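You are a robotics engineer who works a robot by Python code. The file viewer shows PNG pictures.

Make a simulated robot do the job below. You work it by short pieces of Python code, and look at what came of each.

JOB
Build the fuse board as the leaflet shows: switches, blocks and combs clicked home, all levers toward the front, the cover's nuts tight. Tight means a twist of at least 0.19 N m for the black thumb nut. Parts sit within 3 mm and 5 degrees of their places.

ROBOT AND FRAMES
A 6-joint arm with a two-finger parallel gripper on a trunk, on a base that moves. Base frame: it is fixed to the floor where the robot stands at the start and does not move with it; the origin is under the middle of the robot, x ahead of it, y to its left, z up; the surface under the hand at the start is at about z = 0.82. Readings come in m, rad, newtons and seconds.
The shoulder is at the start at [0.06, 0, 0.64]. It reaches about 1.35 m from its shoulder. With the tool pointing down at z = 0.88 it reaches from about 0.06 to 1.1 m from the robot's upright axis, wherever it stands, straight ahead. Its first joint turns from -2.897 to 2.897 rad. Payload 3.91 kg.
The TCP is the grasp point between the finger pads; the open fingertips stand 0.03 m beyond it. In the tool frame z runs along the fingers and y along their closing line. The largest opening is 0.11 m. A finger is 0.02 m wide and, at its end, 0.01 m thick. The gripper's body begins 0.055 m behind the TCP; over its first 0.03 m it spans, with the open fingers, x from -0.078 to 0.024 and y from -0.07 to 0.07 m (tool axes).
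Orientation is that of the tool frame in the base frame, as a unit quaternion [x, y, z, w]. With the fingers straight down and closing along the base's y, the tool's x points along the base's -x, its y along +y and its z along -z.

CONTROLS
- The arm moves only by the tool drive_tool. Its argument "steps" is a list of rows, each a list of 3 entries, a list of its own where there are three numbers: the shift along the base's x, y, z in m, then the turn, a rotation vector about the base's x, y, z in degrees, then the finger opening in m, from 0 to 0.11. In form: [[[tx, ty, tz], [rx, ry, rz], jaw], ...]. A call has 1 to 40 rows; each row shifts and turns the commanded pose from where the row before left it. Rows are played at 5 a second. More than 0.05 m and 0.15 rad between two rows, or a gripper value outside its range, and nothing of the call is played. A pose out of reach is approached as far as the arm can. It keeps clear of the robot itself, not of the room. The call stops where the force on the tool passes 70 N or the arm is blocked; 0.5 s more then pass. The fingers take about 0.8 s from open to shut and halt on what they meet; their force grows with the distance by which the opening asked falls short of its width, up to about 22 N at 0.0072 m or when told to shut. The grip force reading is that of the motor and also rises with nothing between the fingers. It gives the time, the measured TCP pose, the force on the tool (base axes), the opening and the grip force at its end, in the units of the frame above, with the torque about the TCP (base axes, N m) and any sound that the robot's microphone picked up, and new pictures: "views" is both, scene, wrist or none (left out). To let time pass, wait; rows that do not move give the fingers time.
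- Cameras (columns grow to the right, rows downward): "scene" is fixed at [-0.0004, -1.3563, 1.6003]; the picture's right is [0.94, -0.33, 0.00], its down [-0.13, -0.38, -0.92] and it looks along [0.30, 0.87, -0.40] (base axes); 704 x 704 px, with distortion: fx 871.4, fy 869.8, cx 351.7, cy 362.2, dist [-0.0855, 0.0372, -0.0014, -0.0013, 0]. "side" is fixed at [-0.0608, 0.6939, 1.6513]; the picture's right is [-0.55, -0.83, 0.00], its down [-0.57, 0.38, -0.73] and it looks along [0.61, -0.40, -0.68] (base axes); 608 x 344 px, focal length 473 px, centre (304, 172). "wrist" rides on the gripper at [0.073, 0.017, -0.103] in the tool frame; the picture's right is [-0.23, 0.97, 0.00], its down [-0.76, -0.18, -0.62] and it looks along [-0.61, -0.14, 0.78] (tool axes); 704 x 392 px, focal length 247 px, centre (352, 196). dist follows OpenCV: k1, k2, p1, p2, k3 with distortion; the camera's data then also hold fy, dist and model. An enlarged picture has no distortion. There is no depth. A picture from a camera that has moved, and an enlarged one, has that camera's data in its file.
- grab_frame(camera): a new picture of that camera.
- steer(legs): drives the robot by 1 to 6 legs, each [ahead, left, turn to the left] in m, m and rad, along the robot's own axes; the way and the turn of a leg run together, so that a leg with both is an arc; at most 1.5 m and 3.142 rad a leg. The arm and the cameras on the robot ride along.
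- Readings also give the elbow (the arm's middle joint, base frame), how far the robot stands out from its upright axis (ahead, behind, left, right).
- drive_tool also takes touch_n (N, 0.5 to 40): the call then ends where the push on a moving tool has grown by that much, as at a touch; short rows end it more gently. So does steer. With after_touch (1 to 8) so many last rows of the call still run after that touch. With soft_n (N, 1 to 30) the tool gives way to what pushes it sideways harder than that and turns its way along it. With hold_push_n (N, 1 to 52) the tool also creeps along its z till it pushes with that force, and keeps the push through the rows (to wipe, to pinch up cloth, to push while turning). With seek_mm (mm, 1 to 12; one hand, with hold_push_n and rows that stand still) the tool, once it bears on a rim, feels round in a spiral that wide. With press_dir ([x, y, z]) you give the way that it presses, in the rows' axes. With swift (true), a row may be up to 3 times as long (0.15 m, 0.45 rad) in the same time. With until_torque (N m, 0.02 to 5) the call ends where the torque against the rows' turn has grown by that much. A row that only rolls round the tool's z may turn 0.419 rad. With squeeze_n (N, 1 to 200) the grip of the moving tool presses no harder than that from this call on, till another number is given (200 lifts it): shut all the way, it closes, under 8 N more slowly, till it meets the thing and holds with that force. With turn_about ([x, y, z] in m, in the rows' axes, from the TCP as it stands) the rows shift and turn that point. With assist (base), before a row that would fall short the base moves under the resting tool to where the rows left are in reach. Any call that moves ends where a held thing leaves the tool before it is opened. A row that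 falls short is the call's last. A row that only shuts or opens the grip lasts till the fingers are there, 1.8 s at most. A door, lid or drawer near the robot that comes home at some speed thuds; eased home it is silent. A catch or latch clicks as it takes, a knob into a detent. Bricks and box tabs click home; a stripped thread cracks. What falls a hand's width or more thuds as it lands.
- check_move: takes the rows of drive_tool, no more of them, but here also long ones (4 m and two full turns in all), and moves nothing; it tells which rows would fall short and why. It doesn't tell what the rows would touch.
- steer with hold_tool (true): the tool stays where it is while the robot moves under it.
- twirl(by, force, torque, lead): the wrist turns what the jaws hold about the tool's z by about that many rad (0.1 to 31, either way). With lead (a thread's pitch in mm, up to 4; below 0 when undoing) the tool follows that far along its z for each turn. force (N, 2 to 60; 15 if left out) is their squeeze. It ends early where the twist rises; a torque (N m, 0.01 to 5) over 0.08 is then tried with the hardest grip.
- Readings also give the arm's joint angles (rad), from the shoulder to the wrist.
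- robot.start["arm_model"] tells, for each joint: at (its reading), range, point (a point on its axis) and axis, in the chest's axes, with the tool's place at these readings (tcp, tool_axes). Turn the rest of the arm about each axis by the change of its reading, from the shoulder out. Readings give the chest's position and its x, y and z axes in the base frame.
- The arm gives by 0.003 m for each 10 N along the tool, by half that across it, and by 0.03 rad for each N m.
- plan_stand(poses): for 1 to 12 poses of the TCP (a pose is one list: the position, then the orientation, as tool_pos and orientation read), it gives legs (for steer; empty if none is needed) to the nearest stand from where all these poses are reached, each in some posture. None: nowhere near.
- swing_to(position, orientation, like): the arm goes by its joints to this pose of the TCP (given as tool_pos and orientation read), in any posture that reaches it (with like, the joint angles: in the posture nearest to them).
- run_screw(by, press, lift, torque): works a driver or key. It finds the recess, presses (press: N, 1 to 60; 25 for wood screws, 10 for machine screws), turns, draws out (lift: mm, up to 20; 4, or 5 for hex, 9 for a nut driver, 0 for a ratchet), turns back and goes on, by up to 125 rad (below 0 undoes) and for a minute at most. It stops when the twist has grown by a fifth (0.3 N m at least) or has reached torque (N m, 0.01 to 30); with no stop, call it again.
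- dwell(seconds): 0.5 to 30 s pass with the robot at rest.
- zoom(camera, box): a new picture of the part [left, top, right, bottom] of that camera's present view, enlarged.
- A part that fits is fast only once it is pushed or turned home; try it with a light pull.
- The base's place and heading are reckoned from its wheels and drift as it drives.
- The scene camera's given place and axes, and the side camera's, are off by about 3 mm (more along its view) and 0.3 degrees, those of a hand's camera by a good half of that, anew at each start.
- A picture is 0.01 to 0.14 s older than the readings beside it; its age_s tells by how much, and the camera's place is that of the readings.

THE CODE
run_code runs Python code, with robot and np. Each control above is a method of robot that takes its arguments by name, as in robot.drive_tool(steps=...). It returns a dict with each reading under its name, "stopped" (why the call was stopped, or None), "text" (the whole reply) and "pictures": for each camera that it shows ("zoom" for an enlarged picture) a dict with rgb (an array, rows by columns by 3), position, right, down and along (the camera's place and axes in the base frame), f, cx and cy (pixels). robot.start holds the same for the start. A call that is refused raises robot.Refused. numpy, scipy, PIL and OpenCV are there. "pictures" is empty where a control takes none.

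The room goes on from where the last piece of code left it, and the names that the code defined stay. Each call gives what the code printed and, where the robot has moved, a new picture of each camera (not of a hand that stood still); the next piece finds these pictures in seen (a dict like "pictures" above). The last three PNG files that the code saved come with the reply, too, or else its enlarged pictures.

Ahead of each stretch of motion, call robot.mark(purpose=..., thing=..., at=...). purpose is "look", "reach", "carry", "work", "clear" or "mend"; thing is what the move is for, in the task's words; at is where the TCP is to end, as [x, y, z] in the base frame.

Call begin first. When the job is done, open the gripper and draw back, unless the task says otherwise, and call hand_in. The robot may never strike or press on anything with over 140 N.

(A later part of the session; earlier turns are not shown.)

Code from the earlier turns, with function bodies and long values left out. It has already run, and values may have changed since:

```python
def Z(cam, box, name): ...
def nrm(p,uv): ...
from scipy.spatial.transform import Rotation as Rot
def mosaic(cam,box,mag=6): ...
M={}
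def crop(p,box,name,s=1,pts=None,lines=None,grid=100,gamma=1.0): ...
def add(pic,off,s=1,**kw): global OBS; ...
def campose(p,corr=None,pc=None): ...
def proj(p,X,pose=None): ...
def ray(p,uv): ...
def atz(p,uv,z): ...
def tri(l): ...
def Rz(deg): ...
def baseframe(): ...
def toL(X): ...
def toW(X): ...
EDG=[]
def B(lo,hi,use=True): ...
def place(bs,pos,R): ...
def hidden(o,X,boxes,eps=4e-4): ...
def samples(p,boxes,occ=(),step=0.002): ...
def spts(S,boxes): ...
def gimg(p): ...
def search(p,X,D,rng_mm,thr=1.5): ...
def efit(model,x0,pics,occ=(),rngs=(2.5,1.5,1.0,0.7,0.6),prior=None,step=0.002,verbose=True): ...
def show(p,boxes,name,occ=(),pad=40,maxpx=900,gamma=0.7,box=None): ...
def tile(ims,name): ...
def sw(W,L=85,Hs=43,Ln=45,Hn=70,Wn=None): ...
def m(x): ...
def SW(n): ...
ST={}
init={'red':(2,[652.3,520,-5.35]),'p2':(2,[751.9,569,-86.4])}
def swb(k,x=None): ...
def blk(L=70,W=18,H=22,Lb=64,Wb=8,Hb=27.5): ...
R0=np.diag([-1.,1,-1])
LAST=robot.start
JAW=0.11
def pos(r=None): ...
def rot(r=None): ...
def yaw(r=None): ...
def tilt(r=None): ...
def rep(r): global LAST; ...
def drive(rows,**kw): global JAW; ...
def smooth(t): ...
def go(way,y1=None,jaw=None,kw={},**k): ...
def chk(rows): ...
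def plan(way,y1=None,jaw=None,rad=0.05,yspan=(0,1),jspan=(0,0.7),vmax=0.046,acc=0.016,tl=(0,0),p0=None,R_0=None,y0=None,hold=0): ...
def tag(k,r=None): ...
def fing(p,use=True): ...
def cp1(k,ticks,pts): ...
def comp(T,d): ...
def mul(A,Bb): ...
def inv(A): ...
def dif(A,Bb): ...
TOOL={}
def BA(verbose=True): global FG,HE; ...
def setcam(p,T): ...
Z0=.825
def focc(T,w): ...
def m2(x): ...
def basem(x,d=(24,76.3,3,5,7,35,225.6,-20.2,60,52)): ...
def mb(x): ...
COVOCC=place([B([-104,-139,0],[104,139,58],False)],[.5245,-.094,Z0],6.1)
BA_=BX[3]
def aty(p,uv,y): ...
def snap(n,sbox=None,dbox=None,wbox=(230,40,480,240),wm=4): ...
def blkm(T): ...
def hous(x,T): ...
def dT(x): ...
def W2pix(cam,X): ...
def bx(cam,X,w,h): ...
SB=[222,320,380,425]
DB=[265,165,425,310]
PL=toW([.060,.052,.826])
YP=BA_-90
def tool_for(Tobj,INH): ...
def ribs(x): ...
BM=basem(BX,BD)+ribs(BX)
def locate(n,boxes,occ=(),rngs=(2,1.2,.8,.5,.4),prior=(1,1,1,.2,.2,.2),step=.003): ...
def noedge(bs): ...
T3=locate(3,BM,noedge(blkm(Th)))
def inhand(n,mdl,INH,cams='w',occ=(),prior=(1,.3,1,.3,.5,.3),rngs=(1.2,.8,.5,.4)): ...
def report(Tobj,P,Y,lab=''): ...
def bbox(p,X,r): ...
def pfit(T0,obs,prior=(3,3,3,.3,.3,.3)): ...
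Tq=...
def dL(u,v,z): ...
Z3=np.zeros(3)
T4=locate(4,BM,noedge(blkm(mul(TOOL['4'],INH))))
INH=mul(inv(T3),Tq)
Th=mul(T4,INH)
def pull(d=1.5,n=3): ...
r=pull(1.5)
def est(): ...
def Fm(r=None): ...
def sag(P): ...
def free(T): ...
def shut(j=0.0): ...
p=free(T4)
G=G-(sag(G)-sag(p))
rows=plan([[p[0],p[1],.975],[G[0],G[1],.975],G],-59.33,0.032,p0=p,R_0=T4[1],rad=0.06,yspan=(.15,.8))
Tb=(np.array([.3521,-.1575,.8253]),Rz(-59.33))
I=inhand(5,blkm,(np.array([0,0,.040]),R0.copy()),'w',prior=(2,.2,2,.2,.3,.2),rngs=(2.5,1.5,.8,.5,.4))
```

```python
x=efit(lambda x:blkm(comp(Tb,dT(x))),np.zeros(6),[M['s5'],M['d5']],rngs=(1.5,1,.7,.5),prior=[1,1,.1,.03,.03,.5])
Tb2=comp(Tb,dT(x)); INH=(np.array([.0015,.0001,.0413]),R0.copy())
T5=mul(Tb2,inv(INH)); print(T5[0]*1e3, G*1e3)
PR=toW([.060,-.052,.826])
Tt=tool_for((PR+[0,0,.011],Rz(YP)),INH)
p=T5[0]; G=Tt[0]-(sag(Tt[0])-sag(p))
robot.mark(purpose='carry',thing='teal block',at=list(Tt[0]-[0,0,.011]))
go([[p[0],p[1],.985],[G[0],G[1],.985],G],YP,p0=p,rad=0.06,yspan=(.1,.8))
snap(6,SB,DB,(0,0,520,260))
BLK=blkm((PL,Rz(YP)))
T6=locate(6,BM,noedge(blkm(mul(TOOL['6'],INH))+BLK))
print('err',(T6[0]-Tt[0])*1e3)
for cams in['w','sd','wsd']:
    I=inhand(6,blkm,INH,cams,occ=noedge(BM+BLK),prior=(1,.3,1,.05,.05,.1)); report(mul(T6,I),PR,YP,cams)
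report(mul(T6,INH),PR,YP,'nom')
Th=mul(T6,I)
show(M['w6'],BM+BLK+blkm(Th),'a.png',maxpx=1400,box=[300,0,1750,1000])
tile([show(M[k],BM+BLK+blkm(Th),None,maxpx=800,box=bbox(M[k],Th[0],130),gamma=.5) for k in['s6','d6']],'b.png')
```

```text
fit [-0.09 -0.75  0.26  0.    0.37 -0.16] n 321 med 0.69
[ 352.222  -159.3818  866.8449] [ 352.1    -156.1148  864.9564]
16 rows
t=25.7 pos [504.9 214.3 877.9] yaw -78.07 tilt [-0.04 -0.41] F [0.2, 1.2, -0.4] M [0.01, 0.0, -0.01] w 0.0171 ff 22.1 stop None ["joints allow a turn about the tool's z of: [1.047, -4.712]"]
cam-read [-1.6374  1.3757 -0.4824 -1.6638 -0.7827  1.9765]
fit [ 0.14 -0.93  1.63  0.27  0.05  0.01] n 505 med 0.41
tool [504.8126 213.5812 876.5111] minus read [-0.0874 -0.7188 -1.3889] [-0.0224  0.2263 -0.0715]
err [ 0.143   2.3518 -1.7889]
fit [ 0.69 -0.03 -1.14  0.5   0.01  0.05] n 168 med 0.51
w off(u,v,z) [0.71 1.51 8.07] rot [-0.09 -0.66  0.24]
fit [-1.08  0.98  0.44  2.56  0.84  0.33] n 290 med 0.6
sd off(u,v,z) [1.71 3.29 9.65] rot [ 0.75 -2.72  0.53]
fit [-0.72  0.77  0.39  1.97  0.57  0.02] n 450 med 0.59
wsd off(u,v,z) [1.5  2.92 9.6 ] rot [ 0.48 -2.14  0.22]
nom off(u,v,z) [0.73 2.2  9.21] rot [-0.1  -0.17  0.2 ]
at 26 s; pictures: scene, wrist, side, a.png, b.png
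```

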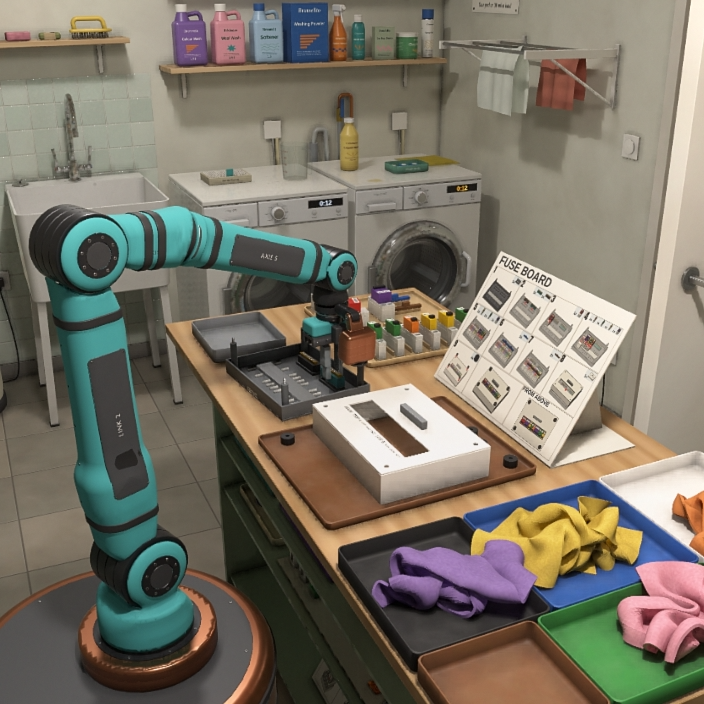

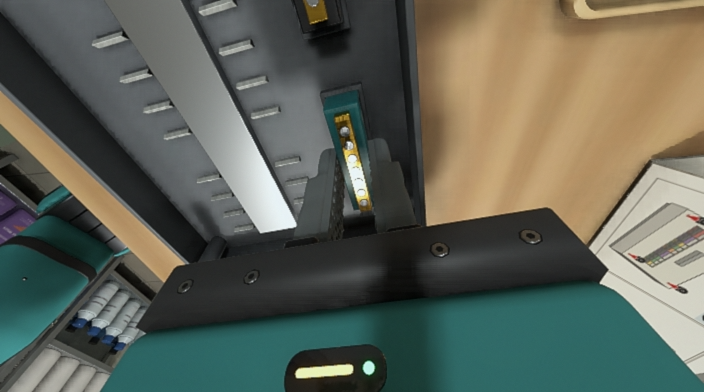

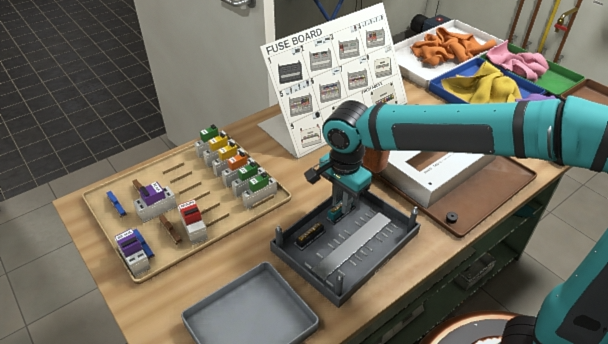

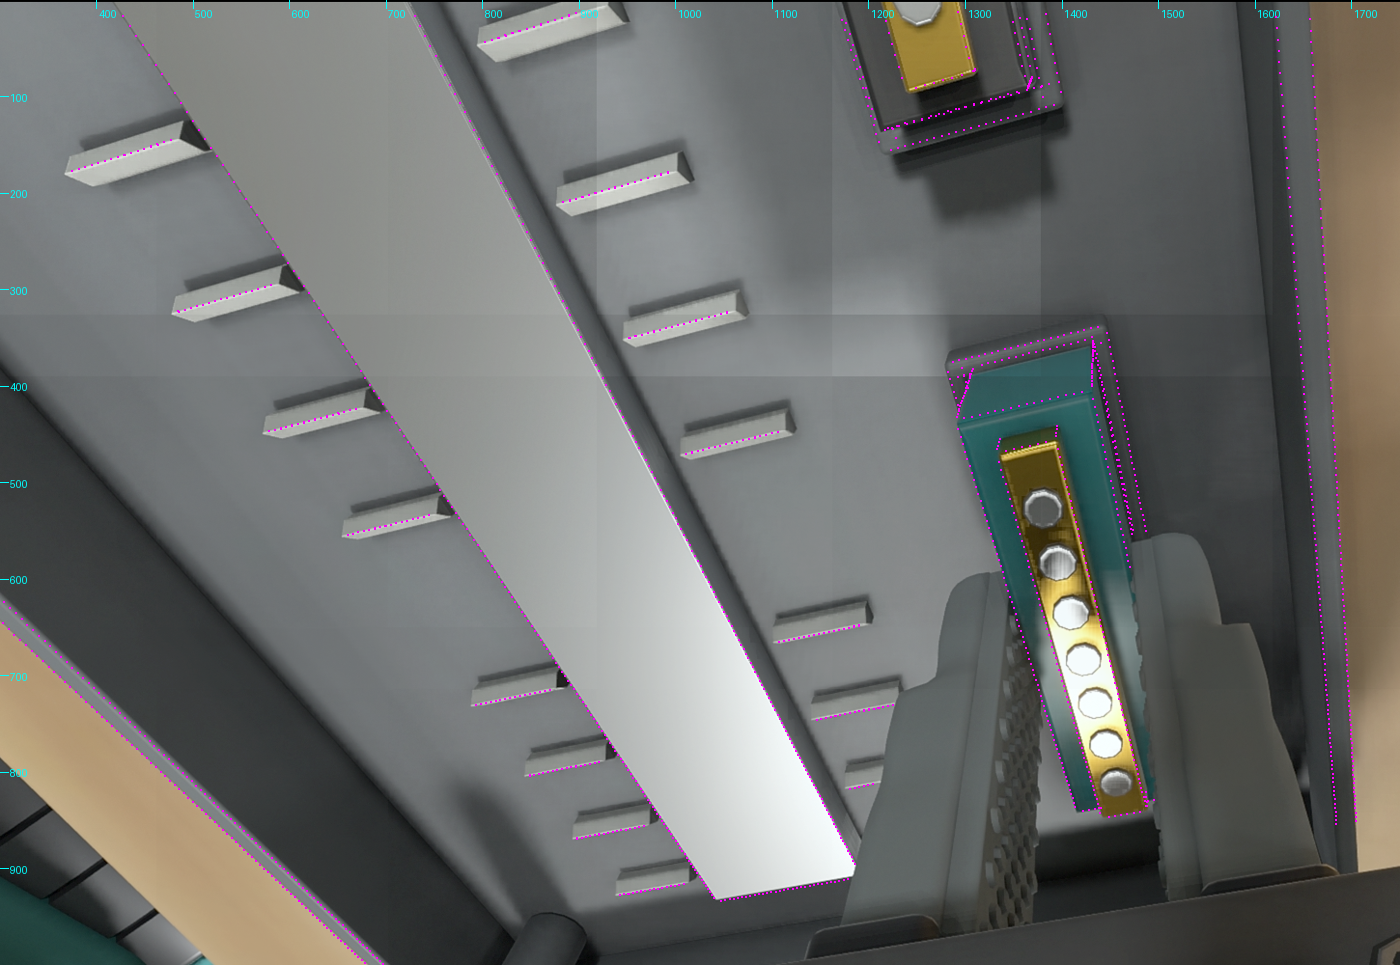

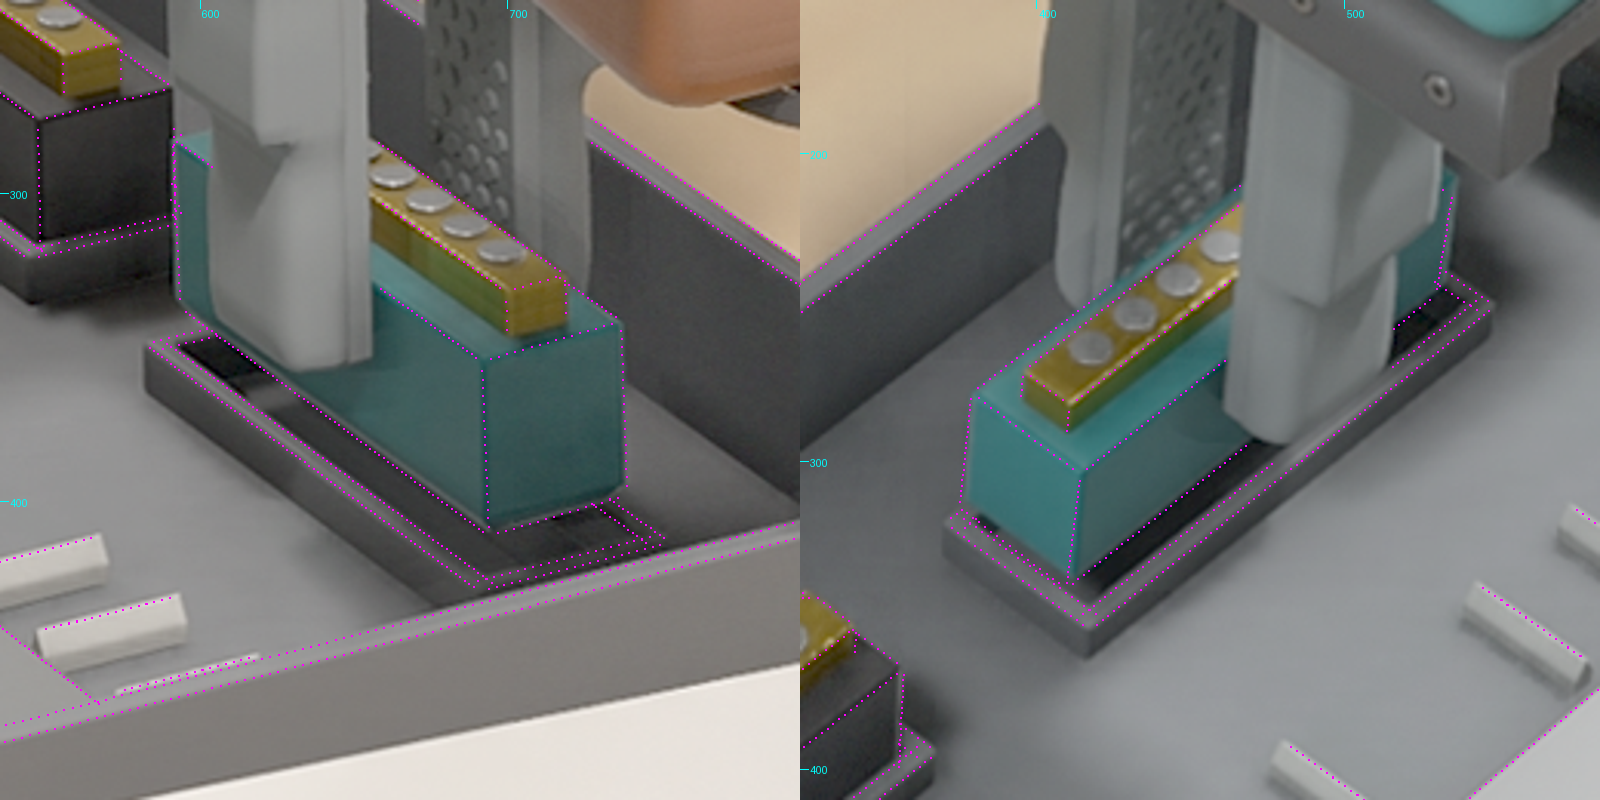

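```python
def efit(model,x0,pics,occ=(),rngs=(2.5,1.5,1.0,0.7,0.6),prior=None,step=0.002,verbose=True):
    x=np.array(x0,float); x00=x.copy(); pr=np.array(prior) if prior is not None else 30.
    for rg in rngs:
        bxs=model(x); data=[]
        for p in pics:
            S=samples(p,bxs,list(occ)+p.get('occ',[]),step)
            if len(S)==0: continue
            X,D=spts(S,bxs); q,n,ok,sc=search(p,X,D,rg); data.append((p,campose(p),S[ok],q[ok],n[ok],sc[ok]))
        def dres(x):
            bxs=model(x); return np.concatenate([((proj(p,spts(S,bxs)[0],cp)-q)*n).sum(1)/np.maximum(0.2*sc,0.7) for p,cp,S,q,n,sc in data])
        for it in range(6):
            r=dres(x); J=np.stack([(dres(x+np.eye(len(x))[i]*1e-3)-r)/1e-3 for i in range(len(x))],1)
            w=1/(1+(r/max(1,rg*2.5))**2)/6.   # samples along one edge are correlated
            Pm=np.eye(len(x))/np.square(pr)
            x=x-np.linalg.solve(J.T@(J*w[:,None])+Pm,J.T@(w*r)+Pm@(x-x00))
    r=dres(x)
    if verbose: print('fit',np.round(x,2),'n',len(r),'med',round(float(np.median(np.abs(r))),2))
    return x
Th0=mul(T6,INH)
ow=[(M['w6'],[-24+8*i,0,28.5],np.array(u)/(1400/1450)+[300,0]) for i,u in enumerate([(1042,508),(1057,563),(1071,613),(1083,659),(1095,703),(1106,744),(1116,783)])]
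bs=bbox(M['s6'],Th[0],130); bd=bbox(M['d6'],Th[0],130)
os_=[(M['s6'],[24-8*i,0,28.5],np.array(u)/3.077+bs[:2]) for i,u in enumerate([(503,250),(466,224),(430,200),(393,176)])]
od=[(M['d6'],[-24+8*i,0,28.5],(np.array(u)-[800,0])/3.077+bd[:2]) for i,u in enumerate([(1091,349),(1137,314),(1180,279)])]
for lab,o in[('w',ow),('sd',os_+od),('all',ow+os_+od)]:
    Tq=pfit(Th0,o); report(Tq,PR,YP,lab)
print(mul(inv(T6),Tq)[0]*1e3)
```

```text
res [ 0.5  0.1  0.  -0.6 -0.5 -0.2  0.1  0.7 -0.2  0.4 -0.2  0.2  0.1 -0.5]
w off(u,v,z) [0.55 1.91 8.27] rot [-0.08 -0.17  0.34]
res [-0.2 -0.   0.   0.2  0.  -0.1  0.4 -0.3  0.4 -0.1 -0.2  0.1 -0.1  0.4]
sd off(u,v,z) [0.64 2.18 9.47] rot [-0.11 -0.17  0.2 ]
res [ 0.2 -0.6 -0.1 -0.9 -0.4 -0.2  0.3  1.   0.   0.9  0.1  0.9  0.4  0.2 -0.4  0.4 -0.2  0.6 -0.3  0.2  0.1 -0.2 -0.1  0.4 -0.8  0.6 -0.7  1. ]
all off(u,v,z) [0.69 2.66 9.3 ] rot [ 0.24 -0.17  0.33]
[ 1.9539  0.0564 41.2089]
at 26 s; pictures: none, as the robot has not moved
```

```python
def insert(du,dv,dz,dyaw=0,touch=10,extra=6.5,step=1.5,tl=(0,0),first=2.5):
    rr=Rz(BA_)@np.array([tl[0],tl[1],dyaw])
    rows=[[dL(du*.6,dv*.6,-first*.4),rr*.6,JAW],[dL(du*.4,dv*.4,-first*.6),rr*.4,JAW]]
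    rest=-dz-first+extra; n=int(np.ceil(rest/step)); rows+=[[dL(0,0,-rest/n),Z3,JAW]]*n
    return drive(rows,touch_n=touch)
robot.mark(purpose='work',thing='teal block',at=list(pos()+dL(-.65,-2.15,-9.4)))
r=insert(-.65,-2.15,-9.4,-.25,first=2.0,extra=7)
if 'snap' in r['text']: pull(1.5)
snap(7,SB,DB,(0,0,520,260))
T7=locate(7,BM,noedge(blkm(mul(TOOL['7'],INH))+BLK))
Th=mul(T7,INH); report(Th,PR,YP)
TEAL=blkm((PR,Rz(YP)))
tile([show(M[k],BM+BLK+TEAL,None,maxpx=800,box=bbox(M[k],Th[0],130),gamma=.5) for k in['s7','d7']],'b.png')
```

```text
t=28.6 pos [503.4 211.3 867.8] yaw -78.07 tilt [-0.13 -0.34] F [0.3, -3.4, 0.5] M [-0.07, 0.06, -0.02] w 0.0171 ff 21.7 stop stopped in row 12: the force on the tool changed by as much as was asked; the commanded pose now lies on the row's line, as far along as the tool got ["joints allow a turn about the tool's z of: [1.047, -4.712]", 'heard: snap', "stopped in row 12: the force on the tool changed by as much as was asked; the commanded pose now lies on the row's line, as far along as the tool got"]
t=29.5 pos [503.5 211.3 867.8] yaw -78.07 tilt [-0.14 -0.18] F [-3.2, -2.6, -2.7] M [-0.07, 0.08, -0.02] w 0.0171 ff 21.9 stop None ['mean force: [-2.81, -1.84, -1.58]', "joints allow a turn about the tool's z of: [1.047, -4.712]"]
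rise 0.0 {'mean force': [-2.81, -1.84, -1.58]}
cam-read [-1.4785  0.3483 -1.6736 -0.2509 -1.1261  3.1432]
fit [0.43 0.97 1.32 0.08 0.05 0.04] n 480 med 0.45
tool [504.6891 211.2275 867.318 ] minus read [ 1.1891 -0.0725 -0.482 ] [-0.0008  0.0781 -0.1304]
 off(u,v,z) [ 0.06 -0.12  0.01] rot [-0.16 -0.07  0.14]
at 30 s; pictures: scene, wrist, side, b.png
```

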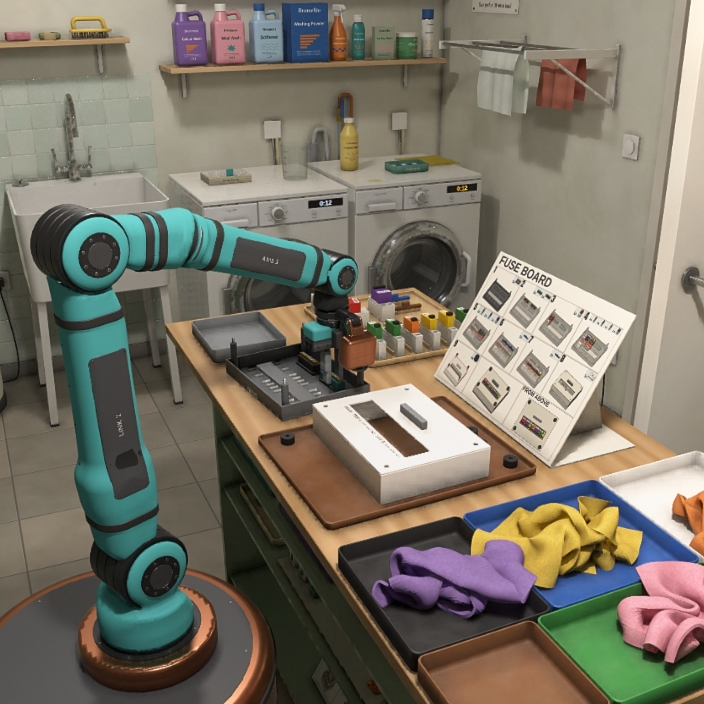

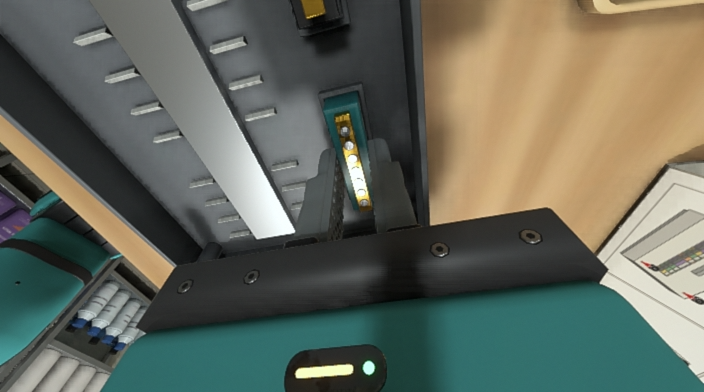

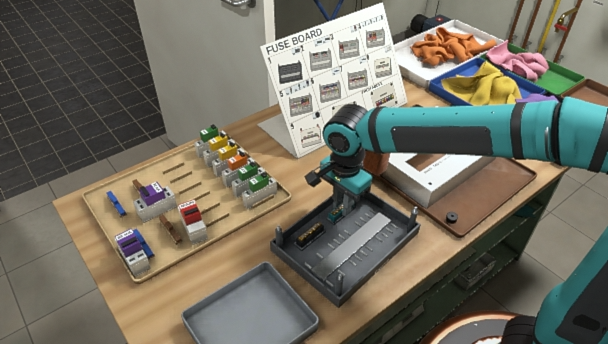

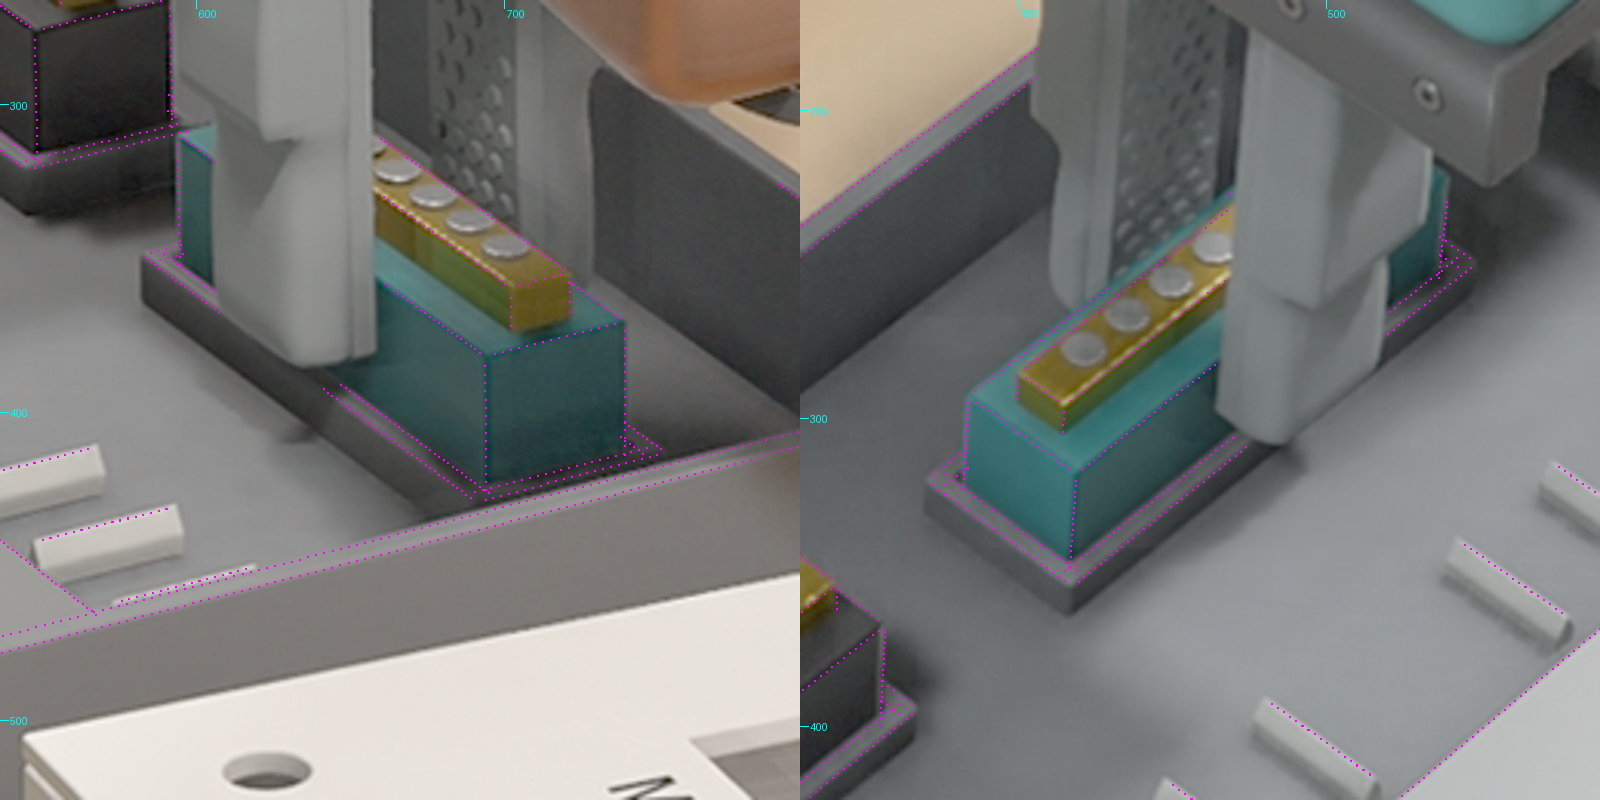

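```python
def swb(k,x=None):
    x=ST[k] if x is None else x
    return place(SW(init[k][0]),[x[0]/1e3,x[1]/1e3,Z0],x[2])
for k in ST: ST[k]=ST[k]+[-2.7,-.8,0]
ST['p1']+=[1.5,0,0]
pics0=[M['s0'],M['d0'],M['w0']]
for it in range(2):
  for k in init:
    occ=sum([swb(j) for j in init if j!=k],[])
    ST[k]=efit(lambda x:swb(k,x),ST[k],pics0,occ,verbose=it==1,rngs=(2,1.2,.8,.6))
allsw=sum([swb(j) for j in init],[])
def comb(L=87,W=11.5,zb=8,zt=15,Lt=20,Wt=11,zz=25): return [B([-L/2,-W/2,zb],[L/2,W/2,zt],'top'),B([-Lt/2,-Wt/2,zt],[Lt/2,Wt/2,zz],'top')]
CB={'bl2':[816,643,4.7],'br1':[671.3,566,4.7],'br2':[821,578.3,4.7],'bl1':[665,631.3,4.7]}
def mc(x): return sum([place(comb(*x[12:]),[x[3*i]/1e3,x[3*i+1]/1e3,Z0],x[3*i+2]) for i in range(4)],[])
xc=efit(mc,sum(CB.values(),[])+[87,11.5,8,15,20,11,25],pics0,allsw,rngs=(2,1.5,1.2,.8,.6),prior=[3,3,1]*4+[2]*7)
show(M['d0'],mc(xc)+swb('p1'),'a.png',occ=allsw,maxpx=1200)
tile([show(M[k],mc(xc)+swb('p1'),None,occ=allsw,maxpx=900) for k in['w0','s0']],'b.png')
for p_,y in [((.816,.643,.87),94),((.816,.643,.87),-86),((.816,.643,.92),94),((.816,.643,.95),-86),((.821,.578,.97),94),((.878,.367,1.02),4),((.749,.568,1.02),4),((.641,.659,1.02),-86),((.7,-.2,.86),0)]:
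    print(p_,y,robot.plan_stand(poses=[list(p_)+list(Rot.from_matrix(Rz(y)@R0).as_quat())])['text'])
```

```text
fit [649.44 519.04  -5.41] n 877 med 0.64
fit [749.04 568.08 -86.43] n 840 med 0.76
fit [647.96 348.03  94.37] n 760 med 0.69
fit [693.92 351.72  94.09] n 642 med 0.68
fit [739.77 355.47  94.07] n 618 med 0.7
fit [785.55 359.17  94.01] n 656 med 0.69
fit [831.5  362.88  94.05] n 642 med 0.81
fit [877.58 366.63  94.48] n 385 med 0.83
fit [640.21 658.77   3.43] n 737 med 0.78
fit [814.69 643.04   4.58 670.58 566.03   4.73 819.81 578.02   4.62 665.16 630.9    4.65  86.32  11.76   8.    15.86  19.34   9.66  26.73] n 1023 med 0.7
(0.816, 0.643, 0.87) 94 legs: [[0.0, 0.375, 0.0]]
(0.816, 0.643, 0.87) -86 legs: [[0.0, 0.375, 0.0]]
(0.816, 0.643, 0.92) 94 legs: [[0.0, 0.45, 0.0]]
(0.816, 0.643, 0.95) -86 legs: [[0.0, 0.45, 0.0]]
(0.821, 0.578, 0.97) 94 legs: [[0.0, 0.375, 0.0]]
(0.878, 0.367, 1.02) 4 legs: [[0.075, 0.0, 0.0]]
(0.749, 0.568, 1.02) 4 legs: [[0.0, 0.375, 0.0]]
(0.641, 0.659, 1.02) -86 legs: [[0.0, 0.3, 0.0]]
(0.7, -0.2, 0.86) 0 legs: []
at 30 s; pictures: scene, wrist, side, a.png, b.png
```

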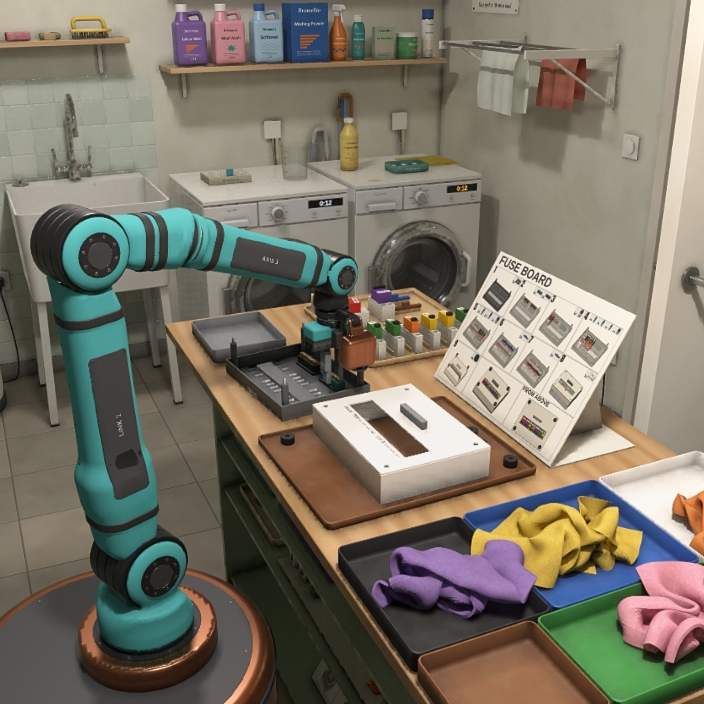

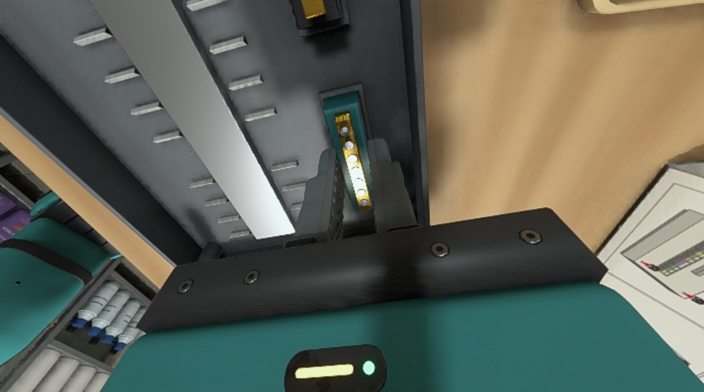

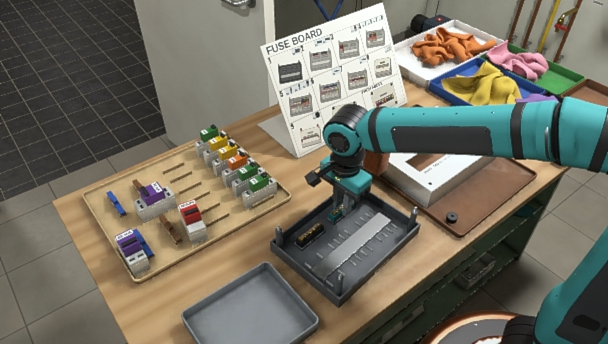

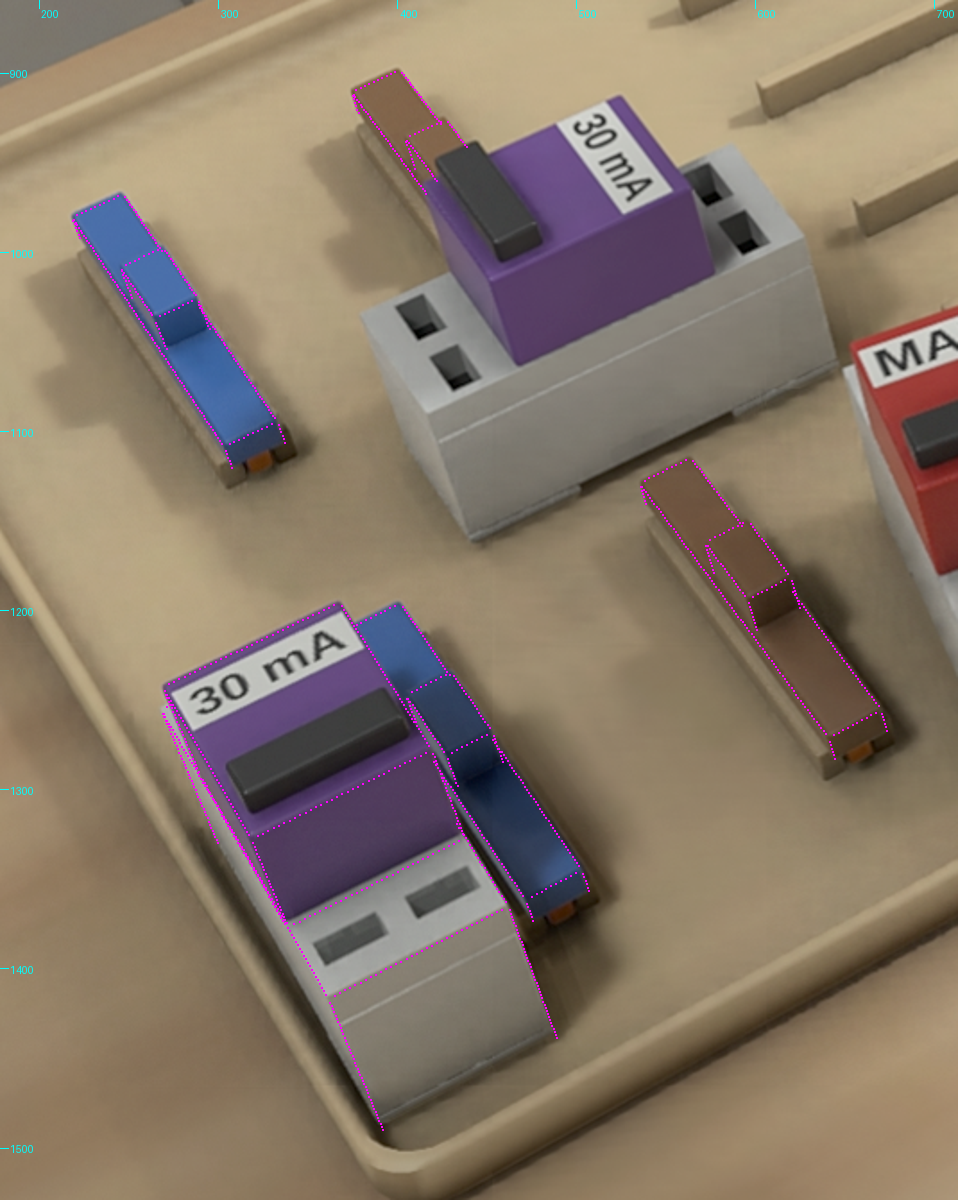

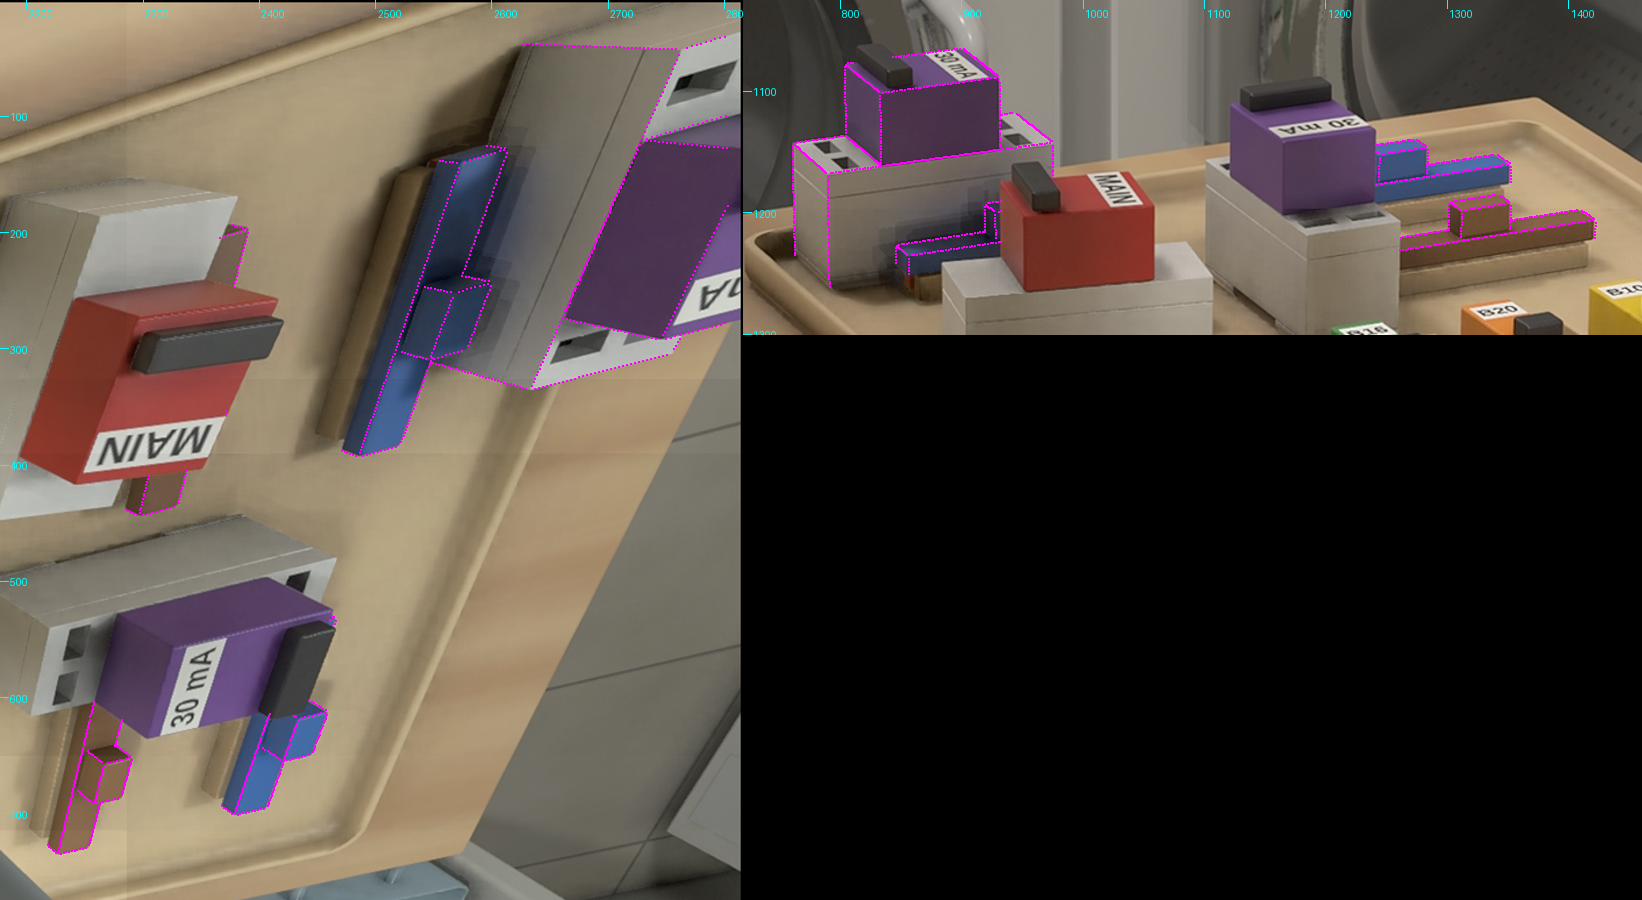

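```python
for i,k in enumerate(CB): CB[k]=xc[3*i:3*i+3].copy()
def chkto(pts):
    p=pos(); y=yaw(); rows=[]
    for q,yy in pts:
        rows.append([np.array(q)-p,[0,0,yy-y],.05]); p=np.array(q); y=yy
    print(pts[-1]); chk(rows)
up=((.505,.211,1.01),-78)
chkto([up,((.64,.659,1.02),-86),((.64,.659,.90),-86)])
chkto([up,((.749,.568,1.02),4),((.749,.568,.90),4)])
chkto([up,((.878,.367,1.02),4),((.878,.367,.90),4)])
chkto([up,((.82,.578,.95),-86),((.82,.578,.87),-86)])
chkto([up,((.815,.643,.95),-86),((.815,.643,.87),-86)])
chkto([up,((.78,.61,.96),-86),((.815,.643,.91),-86),((.815,.643,.87),-86)])
```

```text
((0.64, 0.659, 0.9), -86)
every row is in reach
((0.749, 0.568, 0.9), 4)
every row is in reach
((0.878, 0.367, 0.9), 4)
every row is in reach
((0.82, 0.578, 0.87), -86)
every row is in reach
((0.815, 0.643, 0.87), -86)
every row is in reach
((0.815, 0.643, 0.87), -86)
every row is in reach
at 30 s; pictures: scene, wrist, side
```

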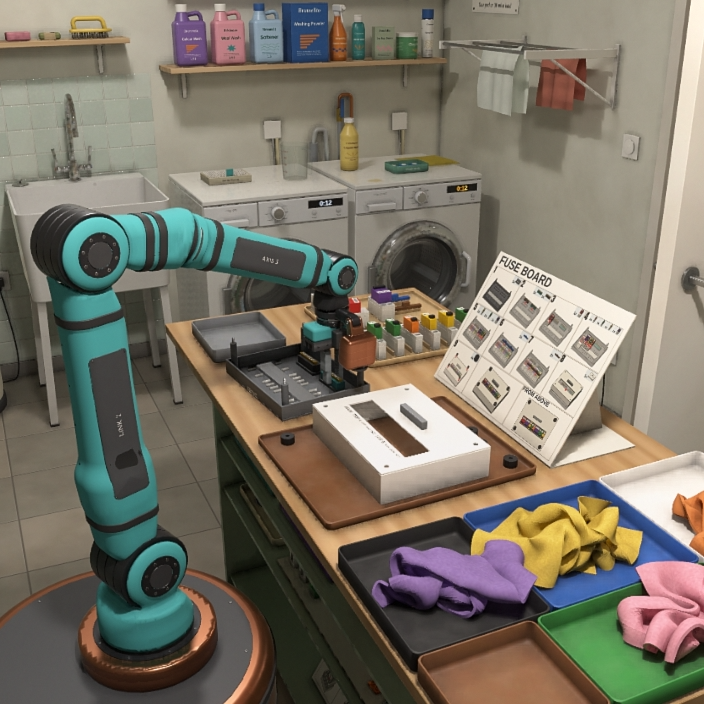

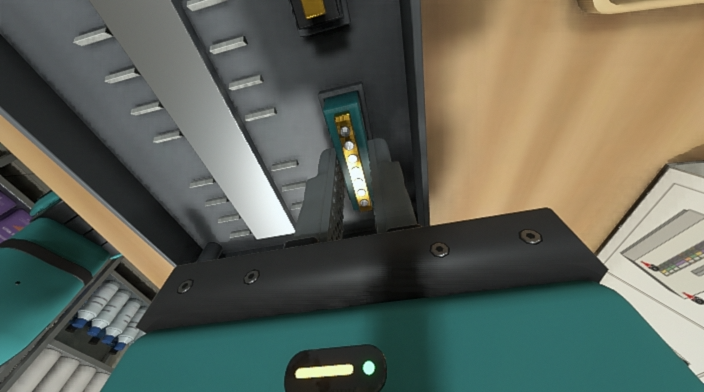

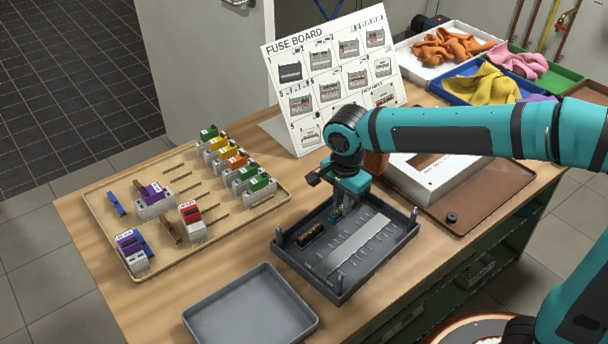

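```python
def sag(P):
    P=np.asarray(P); return np.array([0.0,0.0055*P[1],-0.008*(P[0]**2+P[1]**2)])
WORLD={}
WORLD['base']=BM; WORLD['blk']=BLK; WORLD['teal']=TEAL
for k in init: WORLD[k]=swb(k)
CD=[86.4,11.8,8,15.9,19.5,9.7,26.7]
for k in CB: WORLD[k]=place(comb(*CD),[CB[k][0]/1e3,CB[k][1]/1e3,Z0],CB[k][2])
WORLD['cover']=COVOCC+place([B([14,-40,58],[28,40,78],False)],[.5245,-.094,Z0],6.1)
def bpts(bs,d=.006):
    out=[]
    for b in bs:
        for ax,i,si,j,sj in EDG:
            n=int(2*b['h'][ax]/d)+2; u=np.zeros((n,3)); u[:,ax]=np.linspace(-1,1,n); u[:,i]=si; u[:,j]=sj
            out.append(b['c']+(u*b['h'])@b['R'].T)
    return np.concatenate(out)
def pdist(X,bs):
    m=1e9
    for b in bs:
        q=np.abs((X-b['c'])@b['R'])-b['h']; m=min(m,(np.linalg.norm(np.maximum(q,0),axis=1)+np.minimum(q.max(1),0)).min())
    return m
def hand(w):
    w=w*500
    return [B([-10,w,-55],[10,w+10,30]),B([-10,-w-10,-55],[10,-w,30]),B([-10,w,-55],[10,w+15,7]),B([-10,-w-15,-55],[10,-w,7]),B([-26,-70,-110],[26,70,-53]),B([-120,-36,-108],[-77,36,-36]),B([60,0,-125],[105,35,-82])]
def clear(rows,p0,R_0,held=(),skip=(),j0=None,thr=.012,sub=3):
    p=np.array(p0); R=R_0; j=JAW if j0 is None else j0; out={}
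    WP={k:bpts(v,.01) for k,v in WORLD.items() if k not in skip}
    for n,(a,b,jj) in enumerate(rows):
        for s in range(sub):
            p=p+np.array(a)/sub; R=Rot.from_rotvec(np.array(b)/sub,degrees=True).as_matrix()@R; jc=j+(jj-j)*(s+1)/sub
            mv=place(hand(jc)+list(held),p,R); X=bpts(mv,.01)
            for k in WP:
                if np.linalg.norm(WP[k]-p,axis=1).min()>.2: continue
                d=min(pdist(X,WORLD[k]),pdist(WP[k],mv))
                if d<thr and (k not in out or d*1e3<out[k][0]): out[k]=(round(float(d*1e3),1),n)
        j=jj
    print('clearance',out,'of',len(rows)); return out
RSW=R0.T@Rz(90)
def grip_pose(k,flip=False,h=.0795):
    x=ST[k]; off=-.003 if init[k][0]==1 else 0
    P=np.array([x[0]/1e3,x[1]/1e3,Z0])+Rz(x[2])@[0,off,h]
    y=x[2]-90+(180 if flip else 0); y=(y+135)%360-135
    return P,y
def pick_rows(k,T,flip=False,hz=.965,open_=0.064,rad=.045):
    p=free(T); P,y=grip_pose(k,flip); G=P-(sag(P)-sag(p))
    rows=plan([[p[0],p[1],hz],[G[0],G[1],hz+G[2]-P[2]],G],y,open_,p0=p,R_0=T[1],rad=rad,yspan=(.12,.82),jspan=(.15,.6))
    return rows,p,P,y
JAW=0.032
rows,p,P,y=pick_rows('red',T7,hz=.975)
c=clear(rows,p,T7[1],skip=['teal'])
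assert min([v[0] for v in c.values()]+[99])>3
robot.mark(purpose='clear',thing='teal block',at=[p[0],p[1],.96])
drive(shut(0.032))
robot.mark(purpose='reach',thing='red main switch',at=list(P))
drive(rows+shut())
def swm(k): 
    n=init[k][0]; return lambda T: place(SW(n),T[0],T[1])
def after_pick(n,k,P,y,flip=False):
    snap(n,bx('scene',P-[0,0,.04],117,117),bx('side',P-[0,0,.04],101,57),(130,0,580,260))
    n=str(n); x=ST[k]; Tk=(np.array([x[0]/1e3,x[1]/1e3,Z0]),Rz(x[2])); others=noedge(sum([v for j,v in WORLD.items() if j!=k],[]))
    I0=mul(inv(TOOL[n]),Tk); I0=(np.array([I0[0][0],0,I0[0][2]]),R0.T@Rz(-90 if flip else 90))
    I=inhand(n,swm(k),I0,'w',occ=others,prior=(2,.3,2,.3,.3,.3),rngs=(2.5,1.5,.8,.5,.4))
    x=efit(lambda x:swm(k)(comp(Tk,dT(x))),np.zeros(6),[M['s'+n],M['d'+n]],others,rngs=(2,1.2,.7,.5),prior=[2,1,.3,.2,.2,.5])
    Tk2=comp(Tk,dT(x)); T=mul(Tk2,inv(I)); print('inhand',I[0]*1e3,'tool',T[0]*1e3,'err',(T[0]-P)*1e3,'vs read',(T[0]-TOOL[n][0])*1e3)
    tile([show(M['w'+n],swm(k)(mul(TOOL[n],I)),None,maxpx=700)]+[show(M[c+n],swm(k)(Tk2),None,occ=others,maxpx=500) for c in 'sd'],'a.png')
    return (T[0],rot()),I
TT,INH=after_pick(8,'red',P,y)
```

```text
clearance {'base': (1.4, 0), 'red': (9.3, 13)} of 14
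Traceback (most recent call last):
  File "code30", line 50, in <module>
    assert min([v[0] for v in c.values()]+[99])>3
           ^^^^^^^^^^^^^^^^^^^^^^^^^^^^^^^^^^^^^^
AssertionError
at 30 s; pictures: none, as the robot has not moved
```

```python
robot.mark(purpose='clear',thing='teal block',at=[p[0],p[1],.96])
drive(shut(0.032))
robot.mark(purpose='reach',thing='red main switch',at=list(P))
drive(rows+shut())
def swm(k): 
    n=init[k][0]; return lambda T: place(SW(n),T[0],T[1])
def after_pick(n,k,P,y,flip=False):
    snap(n,bx('scene',P-[0,0,.04],117,117),bx('side',P-[0,0,.04],101,57),(130,0,580,260))
    n=str(n); x=ST[k]; Tk=(np.array([x[0]/1e3,x[1]/1e3,Z0]),Rz(x[2])); others=noedge(sum([v for j,v in WORLD.items() if j!=k],[]))
    I0=mul(inv(TOOL[n]),Tk); I0=(np.array([I0[0][0],0,I0[0][2]]),R0.T@Rz(-90 if flip else 90))
    I=inhand(n,swm(k),I0,'w',occ=others,prior=(2,.3,2,.3,.3,.3),rngs=(2.5,1.5,.8,.5,.4))
    x=efit(lambda x:swm(k)(comp(Tk,dT(x))),np.zeros(6),[M['s'+n],M['d'+n]],others,rngs=(2,1.2,.7,.5),prior=[2,1,.3,.2,.2,.5])
    Tk2=comp(Tk,dT(x)); T=mul(Tk2,inv(I)); print('inhand',I[0]*1e3,'tool',T[0]*1e3,'err',(T[0]-P)*1e3,'vs read',(T[0]-TOOL[n][0])*1e3)
    tile([show(M['w'+n],swm(k)(mul(TOOL[n],I)),None,maxpx=700)]+[show(M[c+n],swm(k)(Tk2),None,occ=others,maxpx=500) for c in 'sd'],'a.png')
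    return (T[0],rot()),I
TT,INH=after_pick(8,'red',P,y)
```

```text
t=30.1 pos [506.3 211.7 869.2] yaw -78.55 tilt [-0.31 -0.19] F [-1.2, -0.2, -0.4] M [-0.04, 0.03, -0.01] w 0.032 ff 0.0 stop None ['mean force: [-1.66, -1.01, -0.23]', "joints allow a turn about the tool's z of: [1.047, -4.712]"]
t=34.2 pos [648.3 518.8 909.5] yaw -95.51 tilt [ 0.15 -0.17] F [1.5, -0.4, 1.9] M [-0.04, -0.06, 0.0] w 0.0444 ff 22.4 stop None ["joints allow a turn about the tool's z of: [0.524, -5.411]"]
cam-read [-0.6811  1.4985  0.267  -0.4004 -2.4992 -0.3885]
fit [-0.21 -0.81  0.99  0.17  0.24  0.17] n 229 med 0.47
fit [-1.18  0.12 -0.27 -0.09  0.07  0.07] n 491 med 0.55
inhand [-0.2598 -0.2063 83.3824] tool [648.2999 519.9103 908.1129] err [-1.1442  0.8669  3.6129] vs read [-0.7135  1.521  -1.2546]
at 34 s; pictures: scene, wrist, side, a.png
```

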